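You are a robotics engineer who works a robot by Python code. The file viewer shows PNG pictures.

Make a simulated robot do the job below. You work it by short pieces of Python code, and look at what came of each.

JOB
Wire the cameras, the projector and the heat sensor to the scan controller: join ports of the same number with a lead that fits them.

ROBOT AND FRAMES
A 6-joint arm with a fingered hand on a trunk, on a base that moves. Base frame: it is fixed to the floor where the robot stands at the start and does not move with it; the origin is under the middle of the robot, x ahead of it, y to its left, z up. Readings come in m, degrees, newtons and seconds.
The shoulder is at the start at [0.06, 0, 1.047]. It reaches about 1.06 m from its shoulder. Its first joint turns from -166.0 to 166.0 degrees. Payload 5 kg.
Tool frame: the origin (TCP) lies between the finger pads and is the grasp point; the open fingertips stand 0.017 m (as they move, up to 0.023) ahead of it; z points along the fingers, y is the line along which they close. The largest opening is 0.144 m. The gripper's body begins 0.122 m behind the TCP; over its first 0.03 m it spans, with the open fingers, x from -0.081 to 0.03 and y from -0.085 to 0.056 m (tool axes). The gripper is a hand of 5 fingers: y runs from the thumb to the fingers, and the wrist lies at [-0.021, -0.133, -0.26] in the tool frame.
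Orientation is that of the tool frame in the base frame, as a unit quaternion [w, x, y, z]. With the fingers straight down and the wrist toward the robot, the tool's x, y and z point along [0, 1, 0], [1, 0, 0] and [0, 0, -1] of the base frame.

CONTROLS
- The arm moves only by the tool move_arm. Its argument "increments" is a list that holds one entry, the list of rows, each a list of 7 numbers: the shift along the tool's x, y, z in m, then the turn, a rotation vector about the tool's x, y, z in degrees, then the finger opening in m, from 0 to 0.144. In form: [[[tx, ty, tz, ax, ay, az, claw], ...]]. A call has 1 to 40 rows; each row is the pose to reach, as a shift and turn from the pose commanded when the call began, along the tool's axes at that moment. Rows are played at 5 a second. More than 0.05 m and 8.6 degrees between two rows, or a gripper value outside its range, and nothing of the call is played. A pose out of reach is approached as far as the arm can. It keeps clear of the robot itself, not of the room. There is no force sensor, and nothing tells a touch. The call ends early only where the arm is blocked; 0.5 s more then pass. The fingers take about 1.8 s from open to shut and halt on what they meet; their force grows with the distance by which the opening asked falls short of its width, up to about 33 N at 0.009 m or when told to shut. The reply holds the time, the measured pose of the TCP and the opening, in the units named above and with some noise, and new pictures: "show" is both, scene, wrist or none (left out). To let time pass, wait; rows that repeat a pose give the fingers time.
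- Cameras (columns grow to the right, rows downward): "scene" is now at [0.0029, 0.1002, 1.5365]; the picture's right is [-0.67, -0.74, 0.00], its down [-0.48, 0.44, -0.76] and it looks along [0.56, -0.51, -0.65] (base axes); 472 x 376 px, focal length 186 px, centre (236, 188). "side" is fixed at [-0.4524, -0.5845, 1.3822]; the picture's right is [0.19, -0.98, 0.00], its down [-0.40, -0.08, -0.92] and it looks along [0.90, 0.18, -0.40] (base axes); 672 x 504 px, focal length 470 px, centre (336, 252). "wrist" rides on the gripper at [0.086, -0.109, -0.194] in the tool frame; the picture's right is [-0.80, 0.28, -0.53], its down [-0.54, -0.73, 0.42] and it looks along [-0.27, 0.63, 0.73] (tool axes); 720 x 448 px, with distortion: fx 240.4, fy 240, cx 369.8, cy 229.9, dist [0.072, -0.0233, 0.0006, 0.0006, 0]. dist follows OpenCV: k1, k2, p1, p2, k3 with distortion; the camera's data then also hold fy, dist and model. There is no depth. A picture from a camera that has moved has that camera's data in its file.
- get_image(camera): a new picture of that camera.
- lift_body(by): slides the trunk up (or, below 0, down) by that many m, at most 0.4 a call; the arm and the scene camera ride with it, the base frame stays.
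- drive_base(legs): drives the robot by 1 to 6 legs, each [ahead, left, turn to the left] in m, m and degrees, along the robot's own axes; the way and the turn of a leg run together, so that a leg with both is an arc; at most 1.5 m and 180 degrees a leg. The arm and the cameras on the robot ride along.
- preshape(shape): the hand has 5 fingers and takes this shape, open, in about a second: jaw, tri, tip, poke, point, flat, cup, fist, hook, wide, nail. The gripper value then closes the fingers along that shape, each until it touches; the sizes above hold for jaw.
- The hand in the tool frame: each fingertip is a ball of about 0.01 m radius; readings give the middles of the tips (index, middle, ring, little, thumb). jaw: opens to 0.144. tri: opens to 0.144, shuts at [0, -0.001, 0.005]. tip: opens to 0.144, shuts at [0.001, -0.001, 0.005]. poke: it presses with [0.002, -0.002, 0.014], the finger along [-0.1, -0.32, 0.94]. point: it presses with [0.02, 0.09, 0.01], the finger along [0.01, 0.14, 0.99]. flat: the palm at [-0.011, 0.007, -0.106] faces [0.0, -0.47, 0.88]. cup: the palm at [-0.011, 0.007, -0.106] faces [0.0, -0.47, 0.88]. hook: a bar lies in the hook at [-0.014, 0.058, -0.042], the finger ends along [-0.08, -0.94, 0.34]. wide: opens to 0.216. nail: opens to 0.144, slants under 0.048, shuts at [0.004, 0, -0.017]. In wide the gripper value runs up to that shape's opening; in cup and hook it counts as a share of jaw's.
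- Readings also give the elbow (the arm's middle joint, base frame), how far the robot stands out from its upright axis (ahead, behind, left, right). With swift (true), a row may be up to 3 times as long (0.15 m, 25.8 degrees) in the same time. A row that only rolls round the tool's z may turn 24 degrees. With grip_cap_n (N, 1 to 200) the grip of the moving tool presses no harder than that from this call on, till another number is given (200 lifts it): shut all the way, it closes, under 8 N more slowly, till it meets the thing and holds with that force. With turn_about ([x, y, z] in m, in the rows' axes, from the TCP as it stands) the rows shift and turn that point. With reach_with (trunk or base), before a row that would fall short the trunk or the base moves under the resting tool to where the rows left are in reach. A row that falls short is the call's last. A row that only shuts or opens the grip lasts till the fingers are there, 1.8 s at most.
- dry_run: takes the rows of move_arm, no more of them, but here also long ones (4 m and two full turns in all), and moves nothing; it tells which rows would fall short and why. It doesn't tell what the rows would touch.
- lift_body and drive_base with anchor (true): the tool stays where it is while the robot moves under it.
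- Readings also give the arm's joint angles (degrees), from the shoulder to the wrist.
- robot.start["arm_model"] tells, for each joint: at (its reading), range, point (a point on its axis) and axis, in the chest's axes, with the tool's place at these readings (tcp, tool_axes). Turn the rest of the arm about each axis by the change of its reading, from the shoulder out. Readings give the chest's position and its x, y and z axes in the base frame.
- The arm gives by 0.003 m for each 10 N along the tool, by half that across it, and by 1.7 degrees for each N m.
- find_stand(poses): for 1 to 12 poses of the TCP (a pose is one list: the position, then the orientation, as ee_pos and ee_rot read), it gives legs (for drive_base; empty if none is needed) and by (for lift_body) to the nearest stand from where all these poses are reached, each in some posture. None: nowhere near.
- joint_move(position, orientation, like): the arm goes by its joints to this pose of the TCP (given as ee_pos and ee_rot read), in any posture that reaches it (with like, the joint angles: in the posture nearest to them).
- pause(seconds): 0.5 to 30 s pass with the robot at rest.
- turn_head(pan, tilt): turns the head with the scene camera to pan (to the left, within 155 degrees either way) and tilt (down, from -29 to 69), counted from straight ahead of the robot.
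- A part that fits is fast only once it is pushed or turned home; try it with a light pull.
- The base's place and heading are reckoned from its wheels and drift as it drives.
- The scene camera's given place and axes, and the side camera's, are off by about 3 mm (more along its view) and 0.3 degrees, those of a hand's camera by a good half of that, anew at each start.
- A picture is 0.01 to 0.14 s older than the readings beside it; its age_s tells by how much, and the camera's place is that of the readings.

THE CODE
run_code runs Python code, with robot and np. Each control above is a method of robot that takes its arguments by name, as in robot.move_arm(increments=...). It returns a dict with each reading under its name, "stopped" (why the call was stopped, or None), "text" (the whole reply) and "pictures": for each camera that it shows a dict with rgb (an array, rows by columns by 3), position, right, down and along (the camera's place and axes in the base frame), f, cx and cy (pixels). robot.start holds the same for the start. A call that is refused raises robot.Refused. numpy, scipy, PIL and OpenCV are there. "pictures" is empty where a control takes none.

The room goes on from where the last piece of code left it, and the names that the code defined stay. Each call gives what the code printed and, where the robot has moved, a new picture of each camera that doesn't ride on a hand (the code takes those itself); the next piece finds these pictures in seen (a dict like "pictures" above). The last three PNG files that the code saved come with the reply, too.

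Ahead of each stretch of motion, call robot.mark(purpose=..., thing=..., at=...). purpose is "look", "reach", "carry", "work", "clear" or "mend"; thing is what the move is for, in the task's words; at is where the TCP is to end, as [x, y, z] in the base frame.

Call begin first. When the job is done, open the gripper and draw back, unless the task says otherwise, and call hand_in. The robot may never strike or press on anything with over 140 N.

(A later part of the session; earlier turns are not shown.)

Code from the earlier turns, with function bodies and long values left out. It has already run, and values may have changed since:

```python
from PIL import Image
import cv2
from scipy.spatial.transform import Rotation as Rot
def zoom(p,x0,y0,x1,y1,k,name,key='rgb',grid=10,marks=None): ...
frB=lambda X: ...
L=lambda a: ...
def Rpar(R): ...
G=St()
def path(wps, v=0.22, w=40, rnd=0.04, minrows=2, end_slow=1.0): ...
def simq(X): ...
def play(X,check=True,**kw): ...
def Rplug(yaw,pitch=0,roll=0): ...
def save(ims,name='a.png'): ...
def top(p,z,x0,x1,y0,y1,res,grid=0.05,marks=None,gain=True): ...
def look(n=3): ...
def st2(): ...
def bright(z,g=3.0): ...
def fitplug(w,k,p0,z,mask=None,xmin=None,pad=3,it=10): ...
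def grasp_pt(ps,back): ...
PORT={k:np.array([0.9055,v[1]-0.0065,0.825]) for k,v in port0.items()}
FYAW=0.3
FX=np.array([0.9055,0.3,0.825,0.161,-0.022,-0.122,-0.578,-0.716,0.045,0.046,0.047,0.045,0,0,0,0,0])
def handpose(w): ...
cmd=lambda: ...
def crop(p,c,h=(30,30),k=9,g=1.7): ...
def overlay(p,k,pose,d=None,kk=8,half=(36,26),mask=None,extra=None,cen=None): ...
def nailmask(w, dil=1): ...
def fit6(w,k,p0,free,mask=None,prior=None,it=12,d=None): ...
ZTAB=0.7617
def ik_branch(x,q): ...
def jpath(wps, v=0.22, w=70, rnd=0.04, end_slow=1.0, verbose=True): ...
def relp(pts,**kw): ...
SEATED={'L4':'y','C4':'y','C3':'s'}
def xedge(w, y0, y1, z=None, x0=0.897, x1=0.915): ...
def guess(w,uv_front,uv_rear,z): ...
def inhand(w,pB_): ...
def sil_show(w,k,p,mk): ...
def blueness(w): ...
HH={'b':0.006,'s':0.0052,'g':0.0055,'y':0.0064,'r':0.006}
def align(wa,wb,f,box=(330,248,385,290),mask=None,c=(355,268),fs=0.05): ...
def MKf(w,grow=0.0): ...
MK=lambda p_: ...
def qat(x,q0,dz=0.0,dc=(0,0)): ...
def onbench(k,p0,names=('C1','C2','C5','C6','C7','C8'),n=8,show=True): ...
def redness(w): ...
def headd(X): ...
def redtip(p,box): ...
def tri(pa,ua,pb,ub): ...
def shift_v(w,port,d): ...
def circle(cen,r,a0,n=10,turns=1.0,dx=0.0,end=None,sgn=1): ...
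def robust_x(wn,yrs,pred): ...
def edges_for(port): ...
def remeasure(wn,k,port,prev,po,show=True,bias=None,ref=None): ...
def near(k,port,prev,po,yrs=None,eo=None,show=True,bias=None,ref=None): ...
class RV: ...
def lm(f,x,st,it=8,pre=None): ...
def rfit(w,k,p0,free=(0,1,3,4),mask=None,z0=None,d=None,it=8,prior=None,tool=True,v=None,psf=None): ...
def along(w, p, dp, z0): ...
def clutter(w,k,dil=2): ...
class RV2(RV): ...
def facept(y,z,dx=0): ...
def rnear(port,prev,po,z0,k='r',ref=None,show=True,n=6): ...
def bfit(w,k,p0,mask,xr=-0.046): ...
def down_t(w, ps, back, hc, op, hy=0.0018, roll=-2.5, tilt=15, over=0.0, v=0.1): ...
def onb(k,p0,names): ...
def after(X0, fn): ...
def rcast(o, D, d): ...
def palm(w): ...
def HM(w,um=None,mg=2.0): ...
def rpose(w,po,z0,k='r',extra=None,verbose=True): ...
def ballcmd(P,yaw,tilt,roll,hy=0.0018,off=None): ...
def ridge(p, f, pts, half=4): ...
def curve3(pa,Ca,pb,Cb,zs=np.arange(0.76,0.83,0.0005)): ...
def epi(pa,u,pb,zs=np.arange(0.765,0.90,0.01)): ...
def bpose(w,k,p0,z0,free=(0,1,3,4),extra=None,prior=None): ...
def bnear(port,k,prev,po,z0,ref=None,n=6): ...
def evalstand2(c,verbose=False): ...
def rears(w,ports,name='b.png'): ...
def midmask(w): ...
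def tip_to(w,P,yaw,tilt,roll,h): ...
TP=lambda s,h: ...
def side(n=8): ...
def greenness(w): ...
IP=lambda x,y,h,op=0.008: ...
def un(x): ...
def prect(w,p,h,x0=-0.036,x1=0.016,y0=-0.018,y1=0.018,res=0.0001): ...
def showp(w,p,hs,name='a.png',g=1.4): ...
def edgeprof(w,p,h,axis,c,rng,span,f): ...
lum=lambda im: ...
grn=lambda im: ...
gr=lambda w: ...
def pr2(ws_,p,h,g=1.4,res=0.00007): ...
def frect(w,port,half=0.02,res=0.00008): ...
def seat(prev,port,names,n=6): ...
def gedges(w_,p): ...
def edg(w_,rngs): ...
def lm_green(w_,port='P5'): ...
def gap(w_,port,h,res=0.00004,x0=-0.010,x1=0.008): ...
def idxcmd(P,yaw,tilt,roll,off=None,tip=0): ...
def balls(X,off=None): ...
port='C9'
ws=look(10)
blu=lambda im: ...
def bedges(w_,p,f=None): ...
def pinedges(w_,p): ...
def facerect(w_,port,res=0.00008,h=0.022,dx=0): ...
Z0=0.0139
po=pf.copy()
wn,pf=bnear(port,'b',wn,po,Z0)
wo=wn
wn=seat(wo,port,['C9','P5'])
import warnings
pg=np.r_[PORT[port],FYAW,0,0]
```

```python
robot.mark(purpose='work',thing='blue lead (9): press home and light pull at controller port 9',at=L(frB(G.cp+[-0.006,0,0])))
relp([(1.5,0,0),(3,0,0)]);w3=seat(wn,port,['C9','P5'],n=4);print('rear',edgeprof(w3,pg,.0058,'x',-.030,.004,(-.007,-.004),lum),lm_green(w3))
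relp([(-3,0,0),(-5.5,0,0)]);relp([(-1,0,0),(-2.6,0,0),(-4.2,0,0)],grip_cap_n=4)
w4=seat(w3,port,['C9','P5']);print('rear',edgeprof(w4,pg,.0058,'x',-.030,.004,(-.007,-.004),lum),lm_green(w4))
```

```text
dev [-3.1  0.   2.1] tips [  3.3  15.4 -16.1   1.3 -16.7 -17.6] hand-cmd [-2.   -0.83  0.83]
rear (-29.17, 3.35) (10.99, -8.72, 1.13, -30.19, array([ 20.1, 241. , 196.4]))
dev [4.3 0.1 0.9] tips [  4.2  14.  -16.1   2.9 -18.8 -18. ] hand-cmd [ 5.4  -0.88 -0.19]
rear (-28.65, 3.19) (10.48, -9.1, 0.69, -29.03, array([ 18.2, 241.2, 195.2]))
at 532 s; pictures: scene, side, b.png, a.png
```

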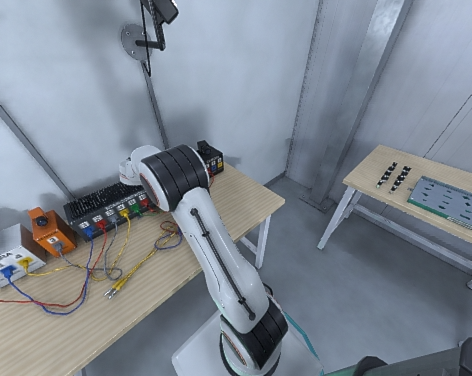

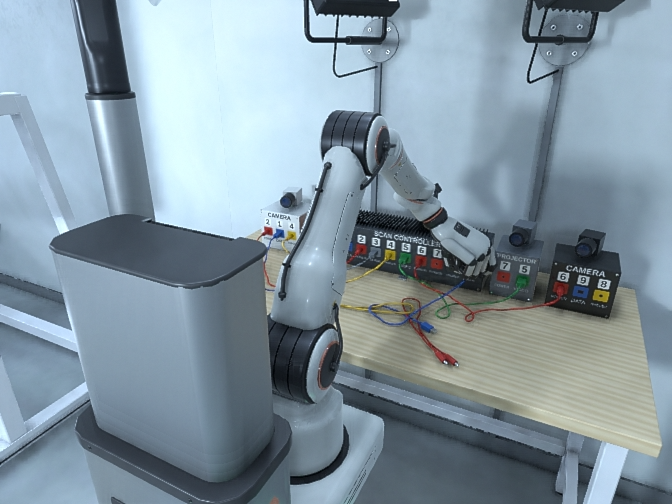

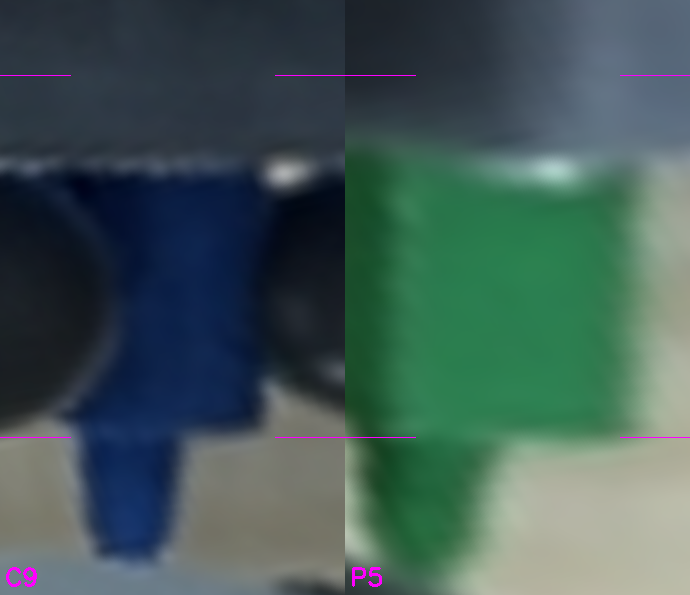

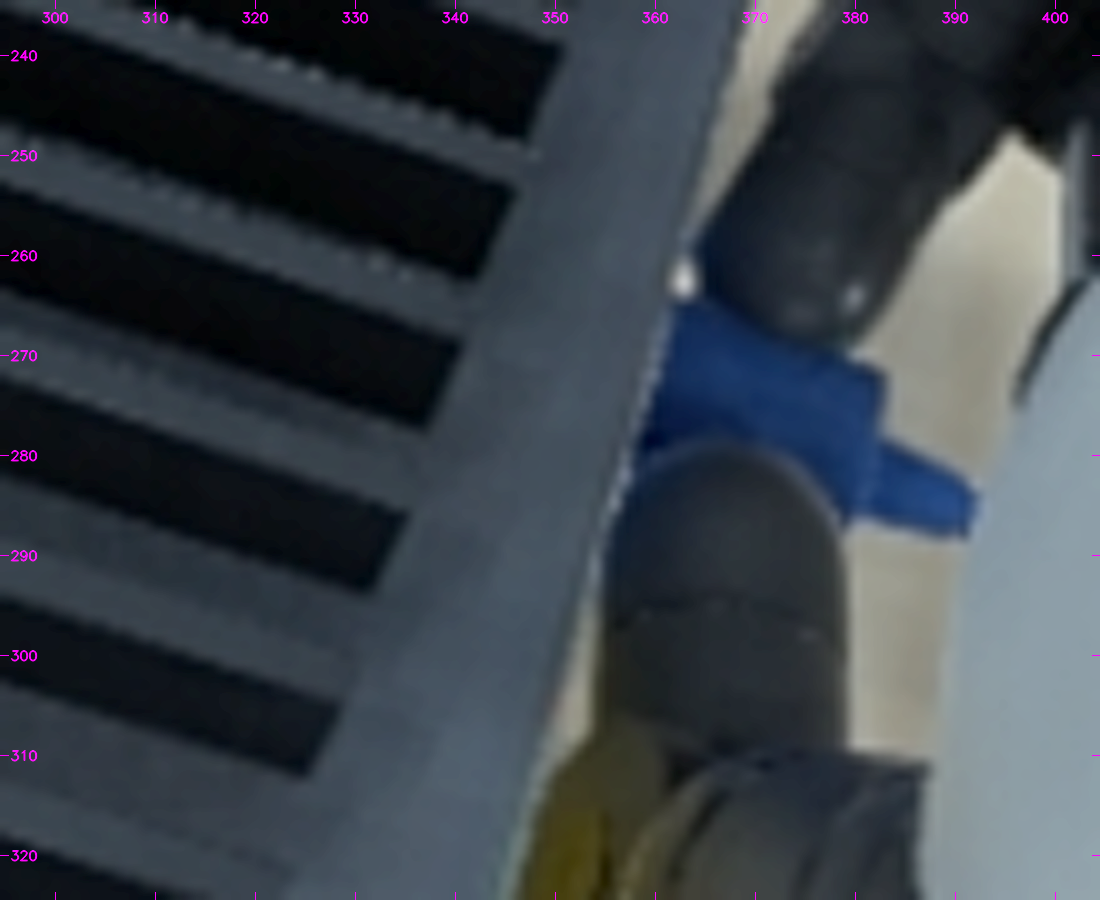

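```python
SEATED['C9']='b'
s=side(16)
Image.fromarray(crop(s,(405,325),(85,55),8,1.25)).save('a.png')
Image.fromarray(top(s,ZTAB+0.003,0.50,0.92,-0.66,-0.10,0.0005)).save('b.png')
Image.fromarray(bright(w4['rgb'],1.3)).resize((1440,896),Image.BICUBIC).save('c.png')
```

```text
at 532 s; pictures: a.png, b.png, c.png
```

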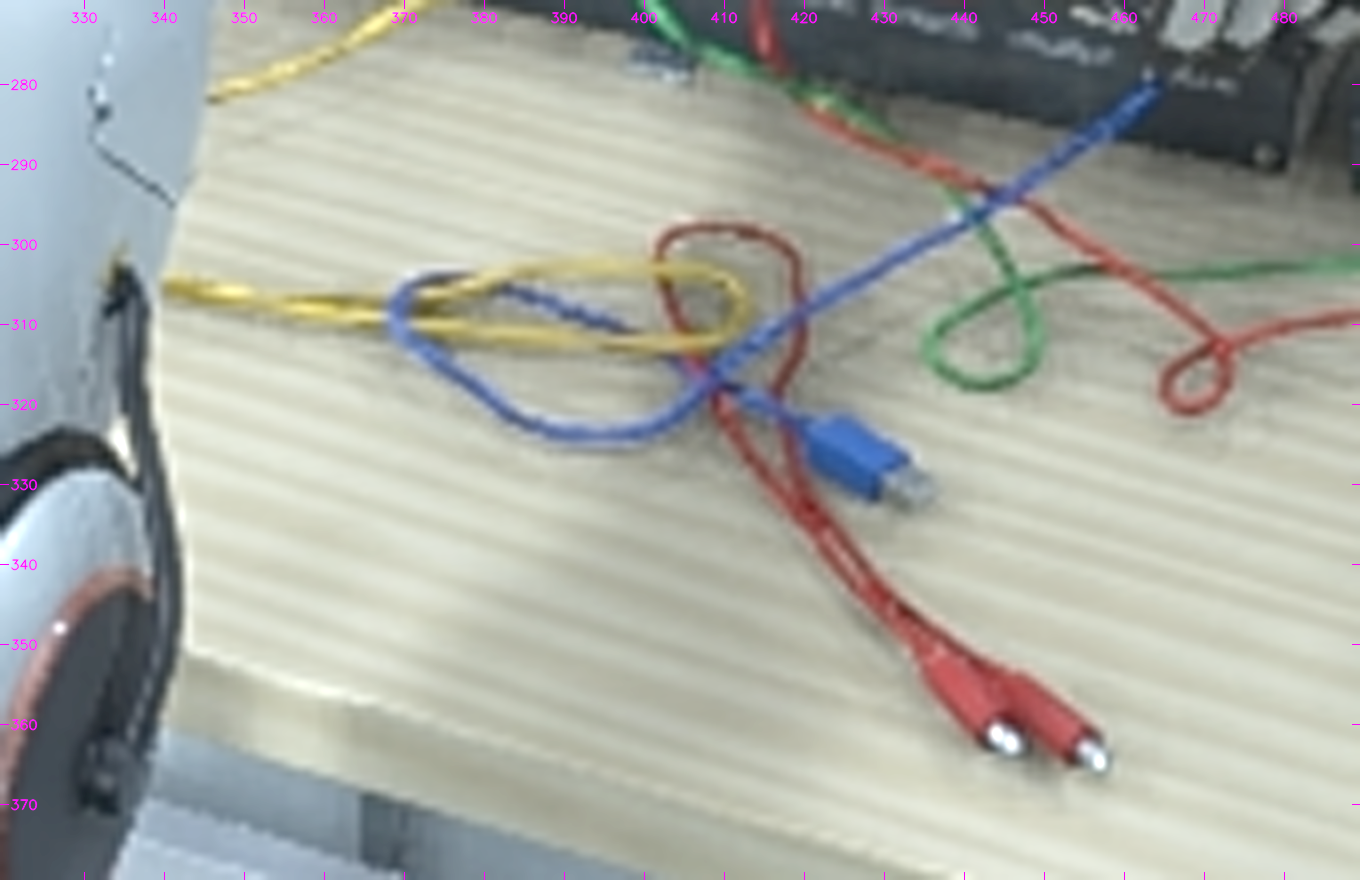

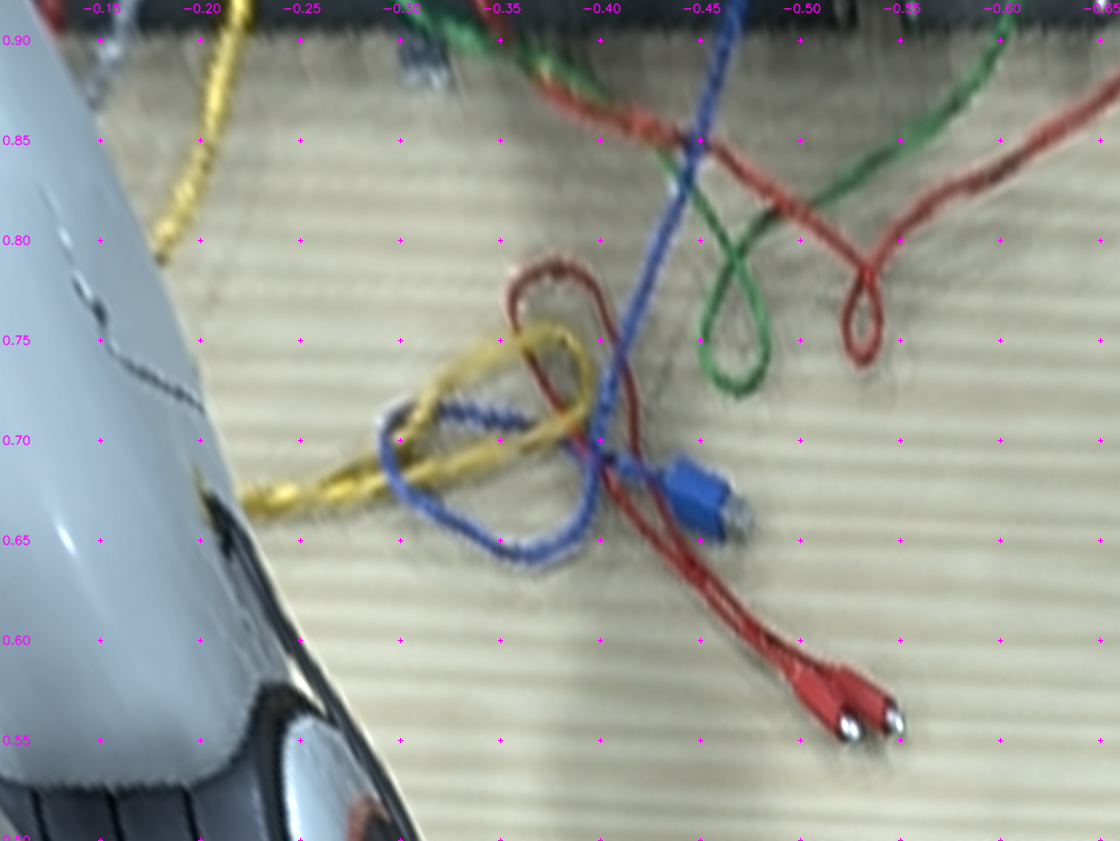

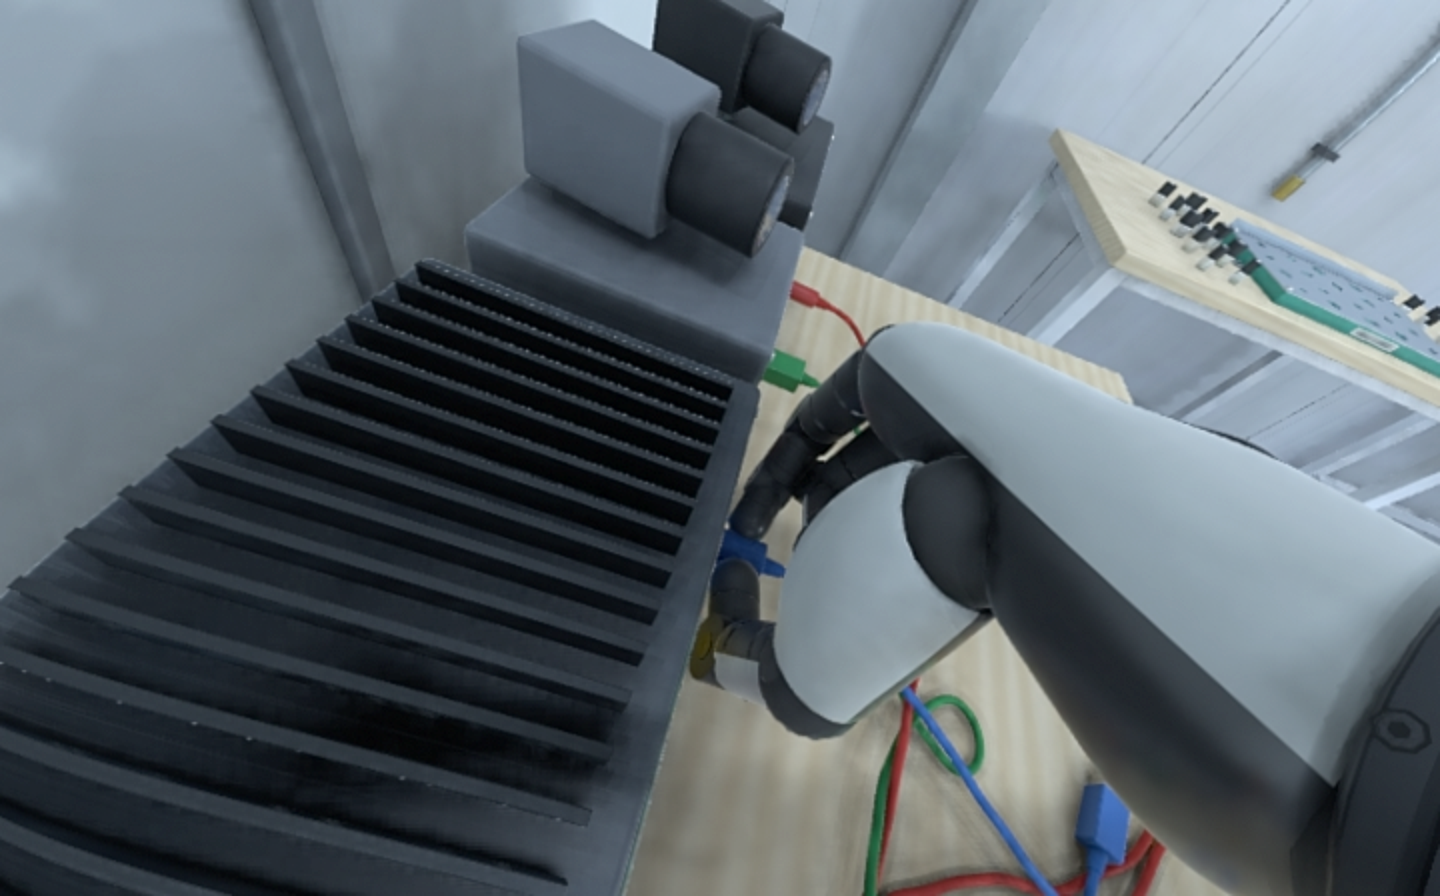

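```python
ids=[]
for p in G.pics[205:283]:
    if 'ee' not in p: continue
    b=greenness(p)[262:280,352:378]
    if b.mean()>0.12:
        ids.append(p['i']);o,R=handpose(p);print(p['i'],((o-PORT['C5'])*1000).round(1),Rpar(p['ee'][1]).round(1),(p['tips'].ravel()*1000).round(1))
ims=[]
for i in ids[:36]:
    z=np.ascontiguousarray(bright(zoom(G.pics[i],315,245,405,385,2,None,grid=0),1.6));cv2.putText(z,str(i),(3,15),0,0.5,(255,0,255),1);ims.append(z)
while len(ims)%9: ims.append(ims[0]*0)
Image.fromarray(np.vstack([np.hstack(ims[i:i+9]) for i in range(0,len(ims),9)])).save('a.png')
```

```text
207 [ -83.4 -161.3  -33.5] [-84.7  10.   12. ] [  3.8  20.3 -16.2   3.  -19.5 -18.2]
208 [ -83.4 -161.4  -55. ] [-84.7  10.   12. ] [  4.4  14.2 -14.6   4.6 -15.6 -17.7]
209 [-211.1 -215.4  -51.2] [-84.9  12.  -12.2] [  4.9  10.5 -17.6   2.7 -14.8 -18.3]
210 [-181.8 -213.1  -56.9] [-84.9  12.1  -3.4] [  2.2  36.  -16.4   3.1 -32.6 -17. ]
211 [-163.3 -198.5  -53.8] [-87.7  11.8  -3.2] [  1.9  31.  -16.1   2.5 -31.6 -17.9]
216 [-194.3 -200.4  -28.5] [-88.2  12.9   4.4] [  3.1  26.5 -16.2   2.9 -26.6 -17.8]
217 [-194.3 -200.4  -28.5] [-88.2  12.9   4.4] [  3.1  26.5 -16.2   2.9 -26.6 -17.8]
218 [-192.9 -193.4  -63.5] [-88.2  12.9   4.4] [  2.7  25.  -15.4   2.9 -26.6 -17.8]
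219 [-192.9 -193.4  -63.5] [-88.2  12.9   4.4] [  2.7  25.  -15.4   2.9 -26.6 -17.8]
220 [-193.1 -193.2  -63.5] [-88.2  12.9   4.4] [  3.6  15.2 -15.9   2.8 -19.8 -19.1]
221 [-103.8   -2.5  -11.2] [-0.3 12.8  4.4] [  3.6  15.2 -15.9   2.8 -19.8 -19.1]
222 [-32.7  -1.2  -9.7] [-0.8 12.8  5.1] [  3.6  15.2 -15.9   3.6 -19.6 -18.2]
223 [-30.6  -1.8 -10.6] [ 2.3 14.1  5.4] [  3.6  15.2 -15.9   3.6 -19.6 -18.2]
224 [-28.1  -2.1 -10.3] [ 2.3 14.1  5.5] [  3.6  15.2 -15.9   2.7 -19.9 -18.5]
225 [-30.3  -2.   -9.4] [ 2.5 16.3  5.7] [  3.6  15.2 -15.9   2.7 -19.9 -18.5]
226 [-26.1  -3.1  -9.6] [ 2.4 16.2  5.9] [  3.6  15.2 -15.9   2.7 -19.9 -18.5]
227 [-23.7  -3.5  -9.5] [ 2.4 16.5  6.2] [  4.1  16.7 -15.5   2.9 -19.  -17.2]
228 [-21.9  -1.5  -9.8] [ 0.7 16.3  6. ] [  4.1  16.5 -15.8   1.9 -19.9 -17.4]
229 [-15.4  -1.5  -8.8] [ 0.8 16.3  6. ] [  4.2  14.5 -15.4   3.  -19.7 -17.1]
230 [-43.1   0.5 -12.5] [ 0.2 14.1  5.3] [  3.1  18.7 -16.    3.2 -21.1 -17.8]
231 [-39.2   0.5 -12.4] [ 0.  14.3  5.2] [  5.2  11.8 -16.6   1.6 -15.  -17.3]
232 [-38.8   1.  -12.9] [-0.2 14.3  5.2] [  5.2  11.8 -16.6   1.6 -15.  -17.3]
233 [-45.4   0.5 -13.2] [ 0.3 14.1  5.2] [  5.    9.6 -17.    2.2 -11.5 -19. ]
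234 [-45.4   0.5 -13.2] [ 0.3 14.1  5.2] [  5.    9.6 -17.    2.2 -11.5 -19. ]
236 [ -79.1 -149.9  -63.2] [-54.8  12.8  -1.8] [  4.5  24.9 -15.1   3.  -24.9 -19.5]
237 [ -79.  -149.8  -62.8] [-54.7  12.8  -1.8] [  3.8  15.8 -16.1   3.  -20.6 -18.4]
238 [ -92.7 -323.5   -8.8] [ 0.4 12.8 -1.8] [  3.8  15.8 -16.1   3.  -20.6 -18.4]
239 [ -29.8 -321.5   -9.8] [ 1.7 13.3 -1.3] [  3.8  15.8 -16.1   3.  -20.6 -18.4]
240 [ -26.8 -320.9   -9.2] [ 1.7 13.3 -1.3] [  4.6  16.  -15.1   3.7 -20.6 -18.7]
241 [ -27.  -322.4   -9.6] [ 1.7 13.3 -1.3] [  4.6  16.  -15.1   3.7 -20.6 -18.7]
242 [ -24.5 -322.1   -8.4] [ 1.6 13.3 -1.2] [  4.6  16.  -15.1   3.2 -19.9 -18. ]
243 [ -23.  -322.3   -8.9] [ 1.6 13.5 -1.2] [  4.6  16.  -15.1   3.2 -19.9 -18. ]
244 [ -20.8 -322.6   -8.7] [ 1.5 13.3 -1.1] [  5.   15.3 -15.1   2.3 -19.2 -17.9]
245 [ -17.7 -321.7   -9.4] [ 1.4 13.5 -1.1] [  5.   15.3 -15.1   2.3 -19.2 -17.9]
246 [ -15.6 -320.8   -9.6] [ 0.  13.5 -0.9] [  5.   15.3 -15.1   2.3 -19.2 -17.9]
247 [ -14.1 -321.    -9.5] [-0.1 13.5 -0.9] [  5.6  16.4 -14.7   0.5 -18.7 -18.3]
248 [ -16.3 -320.7   -9.2] [ 0.7 13.5 -1. ] [  4.6  15.6 -14.6   2.2 -19.6 -17.4]
278 [ -36.1 -320.9  -12.3] [ 0.3 12.9 -0.2] [  3.4  19.9 -14.5   2.9 -19.9 -16.6]
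279 [ -36.8 -321.2  -10.6] [-0.2 13.  -0. ] [  5.3   8.1 -15.6   3.5 -13.1 -18.1]
280 [ -36.8 -319.5   -8.2] [-0.2 12.9  0.1] [  5.3   8.1 -15.6   2.9 -11.6 -18.7]
281 [ -41.6 -319.    -7.1] [ 0.2 12.9 -0.1] [  4.8   7.2 -15.1   2.3 -11.7 -17.9]
at 532 s; pictures: a.png
```

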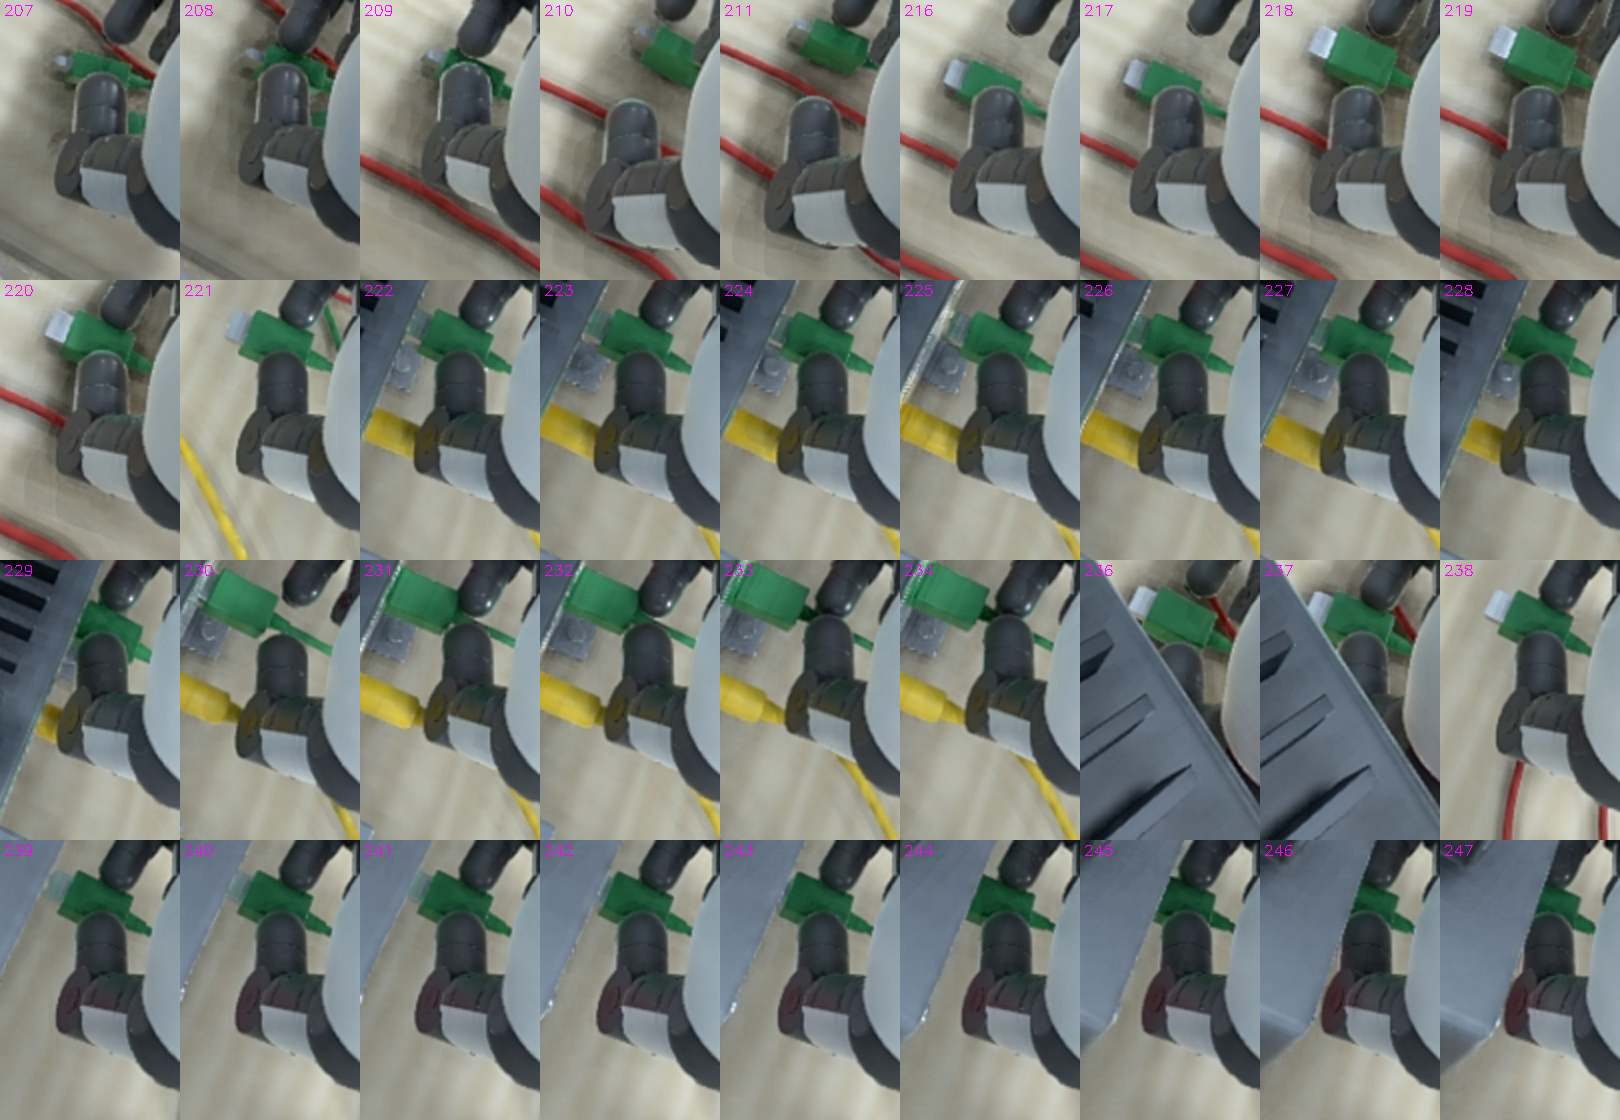

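```python
g=guess(ws,(468.5,381),(467,409),ZTAB+0.010);print(g)
mk=np.zeros((448,720),bool);mk[:,:459]=True
pb,rm=fitplug(ws,'b',np.r_[g[0],g[1],ZTAB+0.006,g[2],0,0],ZTAB+0.006,mk);print(pb,rm)
pb2,rm=fitplug(w4,'b',pb,ZTAB+0.006,HM(w4));print(pb2,rm)
save([overlay(ws,'b',pb,kk=8,half=(40,36)),overlay(w4,'b',pb,kk=8,half=(40,36))],'a.png')
Image.fromarray(top(ws,ZTAB+0.003,0.58,0.82,-0.52,-0.34,0.00025,grid=0.02)).save('b.png')
```

```text
[  0.6679  -0.4601 -96.3298]
[   0.6637   -0.4632    0.7677 -104.5316    0.        0.    ] (6.81, 6.35)
Traceback (most recent call last):
  File "code490", line 4, in <module>
    pb2,rm=fitplug(w4,'b',pb,ZTAB+0.006,HM(w4));print(pb2,rm)
           ~~~~~~~^^^^^^^^^^^^^^^^^^^^^^^^^^^^^
  File "code34", line 7, in fitplug
    v=View(w,k,p0,mask,xmin=xmin,pad=pad)
  File "code62", line 19, in __init__
    ViewC.__init__(S_,p,k,pose,mask,pad,ss,xmin,sig);x0,y0,x1,y1=S_.box
    ~~~~~~~~~~~~~~^^^^^^^^^^^^^^^^^^^^^^^^^^^^^^^^^^
  File "code22", line 16, in __init__
    S_.m=m;S_.Y=np.minimum(Y,np.percentile(Y[m],93))/np.median(Y[m])
                             ~~~~~~~~~~~~~^^^^^^^^^
IndexError: index -1 is out of bounds for axis 0 with size 0
at 532 s; pictures: none, as the robot has not moved
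```

```python
save([overlay(ws,'b',pb,kk=8,half=(40,36)),overlay(w4,'b',pb,kk=8,half=(40,36))],'a.png')
Image.fromarray(top(ws,ZTAB+0.003,0.58,0.82,-0.52,-0.34,0.00025,grid=0.02)).save('b.png')
```

```text
at 532 s; pictures: a.png, b.png
```

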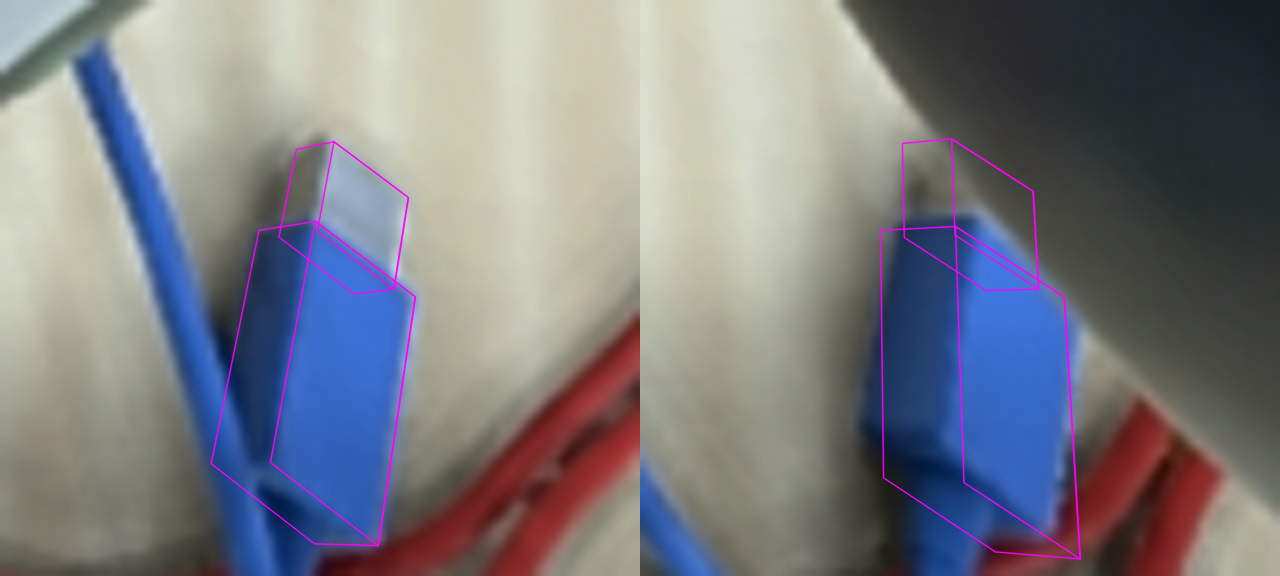

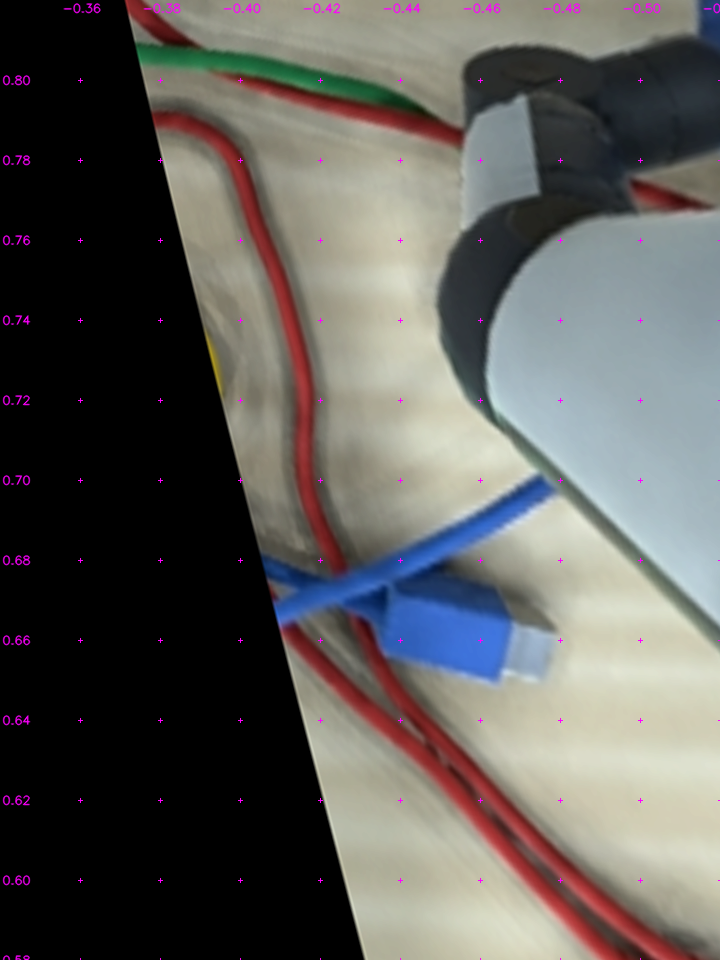

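```python
mk=np.zeros((448,720),np.uint8);cv2.fillPoly(mk,[np.array([[500,340],[545,380],[563,400],[590,425],[720,448],[720,200]])],1);mk=mk>0
p0=pb.copy();p0[3]=-112;pb2,rm=fitplug(w4,'b',p0,ZTAB+0.006,mk);print(pb2,rm)
OFF=np.array([0.0025,-0.0008,0.0003])
g=grasp_pt(pb2,0.017);yw=max(pb2[3],-112)
t=ballcmd([g[0],g[1],ZTAB+0.042],yw,13,6);c=cmd()
a=c.copy();a[:3]+=[-0.004,0,0.012];b=c.copy();b[:3]+=[-0.03,0,0.035];b[3]=-10
m=np.r_[0.73,-0.47,0.835,-70,13,3]
X0=np.array([np.r_[c,0.019],np.r_[c,0.023],np.r_[a,0.025]])
X=after(X0,lambda:jpath([[*b,0.025],[*m,0.025],[*t,0.025]],v=0.2,rnd=0.04))
print(X.round(3));print(balls(X).round(3))
```

```text
[   0.661    -0.4635    0.7677 -116.7834    0.        0.    ] (7.18, 6.19)
rows 21 max turn 7.2 tilt 13.0 16.0 roll -1.0 6.0 {'err': np.float64(0.0), 'smin': np.float64(0.095), 'dq': array([1., 1., 0., 1., 3., 5., 4.]), 'q': array([  5.,  29.,   0.,  93., -37., 110., 166.]), 'lo': array([ -3.,  26.,   0.,  88., -67.,  68., 108.]), 'hi': array([  5.,  29.,   0.,  93., -37., 113., 166.])}
[[   0.888   -0.496    0.806   -4.525   16.394   -0.678    0.019]
 [   0.888   -0.496    0.806   -4.525   16.394   -0.678    0.023]
 [   0.884   -0.496    0.818   -4.525   16.394   -0.678    0.025]
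 [   0.881   -0.496    0.821   -5.143   16.382   -0.686    0.025]
 [   0.872   -0.496    0.829   -7.008   16.367   -0.698    0.025]
 [   0.856   -0.495    0.837  -11.651   16.415   -0.132    0.025]
 [   0.841   -0.492    0.839  -17.493   16.41     0.861    0.025]
 [   0.827   -0.49     0.84   -23.546   16.278    1.834    0.025]
 [   0.813   -0.487    0.839  -29.763   16.016    2.687    0.025]
 [   0.799   -0.484    0.838  -36.118   15.642    3.357    0.025]
 [   0.785   -0.481    0.838  -42.607   15.179    3.813    0.025]
 [   0.772   -0.478    0.837  -49.231   14.65     4.032    0.025]
 [   0.758   -0.475    0.836  -56.141   14.125    4.162    0.025]
 [   0.744   -0.472    0.833  -63.331   13.682    4.429    0.025]
 [   0.731   -0.469    0.829  -70.34    13.336    4.781    0.025]
 [   0.72    -0.466    0.824  -76.837   13.086    5.163    0.025]
 [   0.71    -0.463    0.818  -82.775   12.914    5.547    0.025]
 [   0.701   -0.46     0.813  -88.205   12.799    5.944    0.025]
 [   0.693   -0.457    0.806  -93.418   12.721    6.273    0.025]
 [   0.685   -0.454    0.8    -98.698   12.69     6.421    0.025]
 [   0.678   -0.451    0.794 -104.062   12.735    6.379    0.025]
 [   0.671   -0.449    0.79  -108.452   12.848    6.212    0.025]
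 [   0.668   -0.448    0.787 -111.112   12.957    6.058    0.025]
 [   0.666   -0.447    0.786 -112.      13.       6.       0.025]]
[[ 0.889 -0.51   0.062  0.889 -0.477  0.063]
 [ 0.889 -0.51   0.062  0.889 -0.477  0.063]
 [ 0.885 -0.51   0.074  0.885 -0.477  0.075]
 [ 0.881 -0.51   0.076  0.883 -0.477  0.078]
 [ 0.872 -0.51   0.084  0.874 -0.477  0.085]
 [ 0.855 -0.509  0.092  0.86  -0.476  0.094]
 [ 0.839 -0.506  0.094  0.847 -0.475  0.096]
 [ 0.823 -0.503  0.094  0.834 -0.473  0.097]
 [ 0.808 -0.5    0.094  0.822 -0.471  0.097]
 [ 0.793 -0.497  0.093  0.81  -0.469  0.096]
 [ 0.777 -0.493  0.092  0.798 -0.468  0.096]
 [ 0.763 -0.489  0.091  0.786 -0.466  0.095]
 [ 0.748 -0.485  0.09   0.774 -0.465  0.094]
 [ 0.733 -0.48   0.087  0.761 -0.464  0.091]
 [ 0.719 -0.475  0.083  0.749 -0.463  0.087]
 [ 0.707 -0.47   0.078  0.738 -0.461  0.082]
 [ 0.697 -0.466  0.072  0.729 -0.46   0.077]
 [ 0.688 -0.462  0.066  0.72  -0.459  0.071]
 [ 0.68  -0.457  0.06   0.712 -0.458  0.065]
 [ 0.672 -0.453  0.054  0.705 -0.456  0.059]
 [ 0.665 -0.449  0.048  0.697 -0.455  0.053]
 [ 0.659 -0.445  0.043  0.69  -0.454  0.048]
 [ 0.655 -0.443  0.04   0.686 -0.454  0.045]
 [ 0.654 -0.443  0.039  0.685 -0.453  0.044]]
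at 532 s; pictures: none, as the robot has not moved
```

```python
am=robot.start['arm_model'];print([(j.get('at'),j.get('range')) for j in am['joints']] if isinstance(am,dict) and 'joints' in am else am)
for yw in (-105,-112,-117,-125,-130):
    for tl in (13,8,3):
        for rl in (6,0):
            try: print(yw,tl,rl,ik_branch(np.r_[0.666,-0.447,0.757,yw,tl,rl],np.array([5,29,0,93,-37,110,160.])).round())
            except Exception as e: print(yw,tl,rl,e)
```

```text
{'at': [-36.23, -17.36, 0.0, 119.11, -43.26, 58.85, 32.95], 'range': [[-164.0, 164.0], [-84.0, 118.0], [0.0, 0.0], [2.0, 147.0], [-164.0, 164.0], [-164.0, 164.0], [-172.0, 172.0]], 'point': [[0.0598, -0.0007, -0.1714], [0.0597, -0.0008, 0.0003], [0.0342, -0.0196, 0.1015], [0.0047, -0.0414, 0.3495], [0.1148, 0.0393, 0.3612], [0.3351, 0.2008, 0.3046], [0.3772, 0.2008, 0.2487]], 'axis': [[0.0003, 0.0008, -1.0], [-0.5911, 0.8066, 0.0005], [0.0, 0.0, 0.0], [-0.5911, 0.8066, 0.0005], [0.7898, 0.5788, -0.203], [-0.075, 0.7272, -0.6823], [0.6021, 0.0008, -0.7984]], 'slides': [False, False, False, False, False, False, False], 'tcp': [0.4685, 0.2223, 0.0444], 'tool_axes': [[-0.0001, 1.0, 0.0009], [1.0, 0.0001, 0.0003], [0.0003, 0.0009, -1.0]]}
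-105 13 6 [  3.  31.   0.  96. -37. 105. 165.]
-105 13 0 [  4.  35.   0.  90. -42. 114. 158.]
-105 8 6 [  6.  30.   0.  96. -34. 104. 160.]
-105 8 0 [  6.  34.   0.  91. -38. 113. 154.]
-105 3 6 [  8.  29.   0.  97. -31. 103. 155.]
-105 3 0 [  8.  34.   0.  91. -35. 113. 150.]
-112 13 6 [  5.  32.   0.  94. -35. 106. 169.]
-112 13 0 [  6.  36.   0.  88. -39. 115. 162.]
-112 8 6 [  7.  30.   0.  95. -31. 104. 165.]
-112 8 0 [  8.  35.   0.  90. -35. 114. 159.]
-112 3 6 [  9.  29.   0.  97. -28. 103. 160.]
-112 3 0 [ 10.  34.   0.  91. -32. 112. 155.]
-117 13 6 [  6.  32.   0.  93. -33. 106. 172.]
-117 13 0 [  7.  37.   0.  88. -37. 116. 165.]
-117 8 6 [  8.  31.   0.  95. -29. 104. 168.]
-117 8 0 [  9.  35.   0.  89. -33. 114. 162.]
-117 3 6 [ 10.  29.   0.  96. -26. 102. 163.]
-117 3 0 [ 11.  34.   0.  91. -30. 112. 158.]
-125 13 6 no ik [   0.666   -0.447    0.757 -125.      13.       6.   ]
-125 13 0 [  9.  37.   0.  87. -33. 116. 170.]
-125 8 6 no ik [   0.666   -0.447    0.757 -125.       8.       6.   ]
-125 8 0 [ 11.  35.   0.  89. -29. 113. 167.]
-125 3 6 [ 12.  29.   0.  96. -22. 101. 169.]
-125 3 0 [ 13.  34.   0.  91. -25. 111. 164.]
-130 13 6 no ik [   0.666   -0.447    0.757 -130.      13.       6.   ]
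-130 13 0 no ik [   0.666   -0.447    0.757 -130.      13.       0.   ]
-130 8 6 no ik [   0.666   -0.447    0.757 -130.       8.       6.   ]
-130 8 0 [ 12.  35.   0.  89. -26. 112. 171.]
-130 3 6 no ik [   0.666   -0.447    0.757 -130.       3.       6.   ]
-130 3 0 [ 14.  34.   0.  91. -22. 110. 167.]
at 532 s; pictures: none, as the robot has not moved
```

```python
t=ballcmd([g[0],g[1],ZTAB+0.042],-112,10,6);m=np.r_[0.73,-0.47,0.835,-70,12,3]
X=after(X0,lambda:jpath([[*b,0.025],[*m,0.025],[*t,0.025]],v=0.2,rnd=0.04))
robot.mark(purpose='clear',thing='blue lead (9): let go at controller port 9',at=L(frB(a[:3])))
play(X[:3],grip_cap_n=5)
robot.mark(purpose='reach',thing='blue lead (9): second plug',at=L(frB(t[:3])))
play(X[3:])
w=look(8);w['corr']=np.zeros(6);st2()
mk=nailmask(w,2)|HM(w)
ps,rm=fitplug(w,'b',pb2,ZTAB+HH['b'],mk);print(ps,rm)
pq,sg,rm=fit6(w,'b',ps,[0,1,3,4],mk);print(pq,sg,rm)
save([overlay(w,'b',ps,kk=10,mask=mk),crop(w,(357,272),(36,26),10,1.5)],'a.png')
Image.fromarray(top(w,ZTAB+0.003,0.58,0.78,-0.54,-0.34,0.0002,grid=0.02)).save('c.png')
```

```text
rows 21 max turn 7.3 tilt 10.0 16.0 roll -1.0 7.0 {'err': np.float64(0.0), 'smin': np.float64(0.095), 'dq': array([1., 1., 0., 1., 3., 5., 4.]), 'q': array([  6.,  29.,   0.,  94., -35., 109., 164.]), 'lo': array([ -3.,  26.,   0.,  88., -67.,  68., 108.]), 'hi': array([  6.,  29.,   0.,  94., -35., 113., 164.])}
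t 538.3 tcp [ 0.6681 -0.4474  0.7867] [-111.61   10.17    5.9 ] dev mm [ 1.5 -0.9  1.1] [ 0.39  0.17 -0.1 ] open 0.025 tips [  2.9  22.9 -16.7   3.1 -24.2 -17.7]
[   0.6579   -0.4646    0.7677 -115.8607    0.        0.    ] (3.13, 5.79)
[   0.6579   -0.4646    0.7677 -116.2548   -0.6563    0.    ] [0.0001 0.0001 0.3423 0.7224] (3.58, 6.24)
at 538 s; pictures: scene, side, a.png, c.png
```

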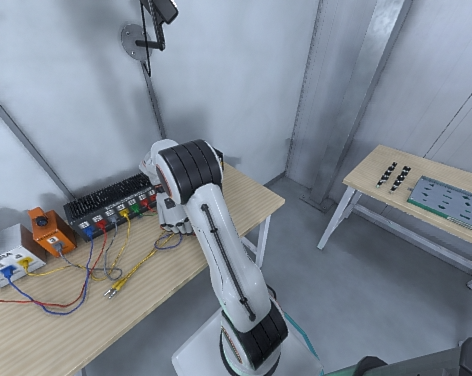

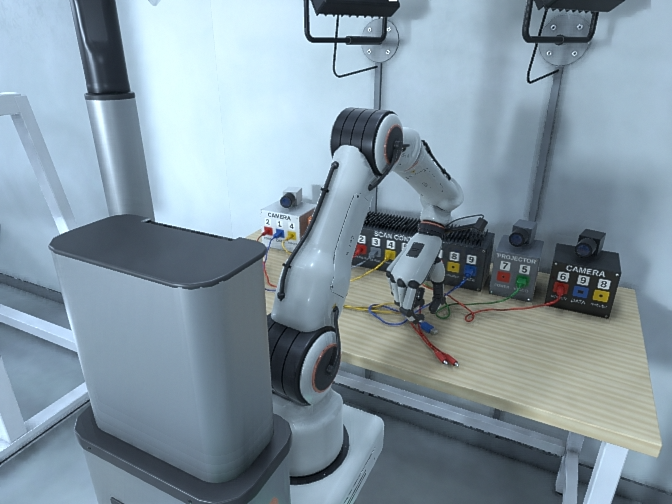

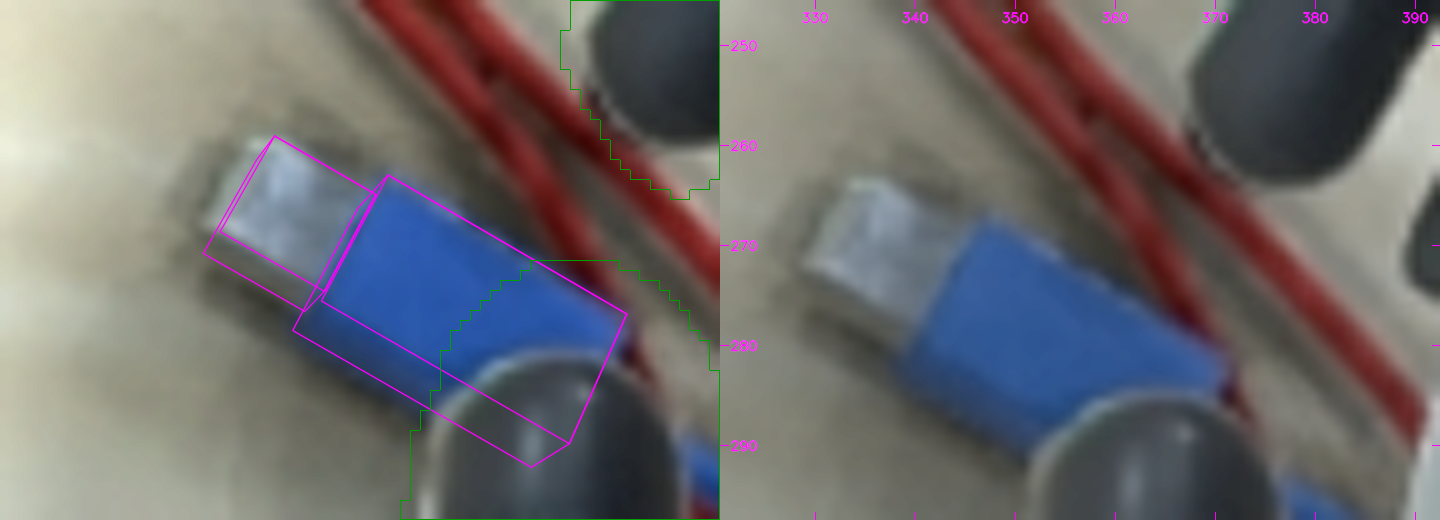

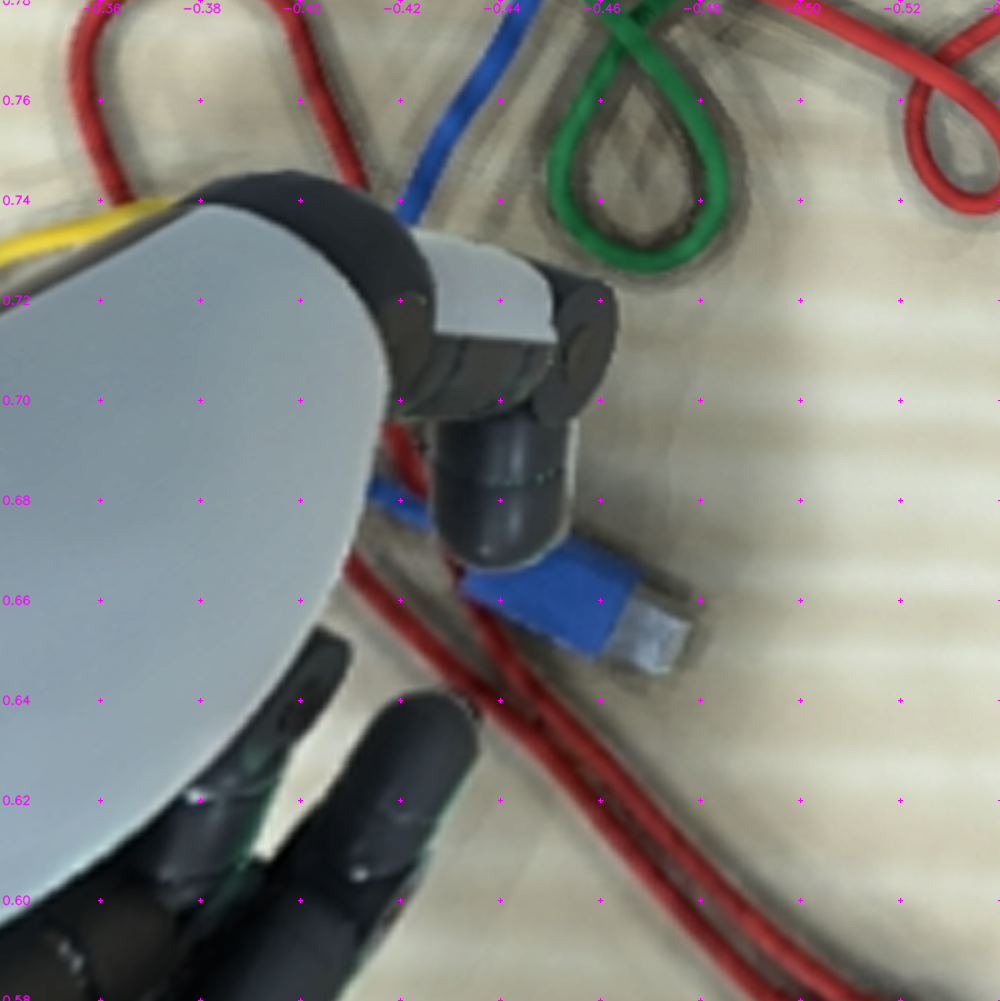

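```python
OFF=handpose(w)[0]-G.cp;print(OFF)
def idxpose(P,yaw,tilt,roll,op):
    R=Rot.from_euler('ZXY',[yaw,roll,-tilt],degrees=True).as_matrix();return np.r_[np.array(P)-R@np.array([0.0038,-(op/2+0.0104),0.0161])-OFF,yaw,tilt,roll,op]
g=grasp_pt(ps,0.0188);lf=Rplug(ps[3])[:,1]
W=[idxpose([*(g[:2]+lf[:2]*s_),ZTAB+h_],yw,10.5,6,op) for s_,h_,op,yw in ((-0.0225,0.026,0.025,-113),(-0.0215,0.0150,0.025,-113),(-0.009,0.0140,0.021,-112),(-0.0045,0.0125,0.018,-111),(-0.0030,0.0103,0.018,-111))]
X=path(W,v=0.035,rnd=0.003);print(simq(X),len(X))
robot.mark(purpose='reach',thing='blue lead (9): second plug',at=L(frB(W[-1][:3])))
play(X,grip_cap_n=10);w=look(8);w['corr']=np.zeros(6);st2()
o,R=handpose(w);print('index now',o+R@(G.tips[0]*[1,-1,-1])-[0,0,ZTAB],'thumb',o+R@(G.tips[1]*[1,-1,-1])-[0,0,ZTAB])
mk=nailmask(w,2)|HM(w);p0=ps.copy();p0[:3]+=lf*0.0125;p0[3]=-110
p2,rm=fitplug(w,'b',p0,ZTAB+HH['b'],mk);p2,rm=fitplug(w,'b',p2,ZTAB+HH['b'],mk);print(p2,rm,inhand(w,p2))
save([overlay(w,'b',p2,kk=10,mask=mk),crop(w,(357,272),(36,26),10,1.5)],'a.png')
```

```text
[ 0.0004 -0.001   0.0003]
{'err': np.float64(0.0), 'smin': np.float64(0.102), 'dq': array([0., 1., 0., 1., 1., 1., 1.]), 'q': array([  6.,  33.,   0.,  91., -35., 107., 165.]), 'lo': array([  6.,  29.,   0.,  91., -35., 106., 164.]), 'hi': array([  6.,  33.,   0.,  94., -33., 110., 167.])} 9
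t 540.5 tcp [ 0.6853 -0.4527  0.7595] [-110.64   10.6     5.93] dev mm [ 2.3 -0.6  2.2] [ 0.36  0.1  -0.07] open 0.0182 tips [  4.7  18.9 -16.3   3.5 -20.2 -17.7]
index now [ 0.6644 -0.4471  0.0118] thumb [ 0.7012 -0.4595  0.017 ]
[   0.6775   -0.4722    0.7677 -106.2942    0.        0.    ] (5.92, 6.84) [  0.0217   0.0015   0.005    4.4426 -11.0825  -5.0642]
at 540 s; pictures: scene, side, a.png
```

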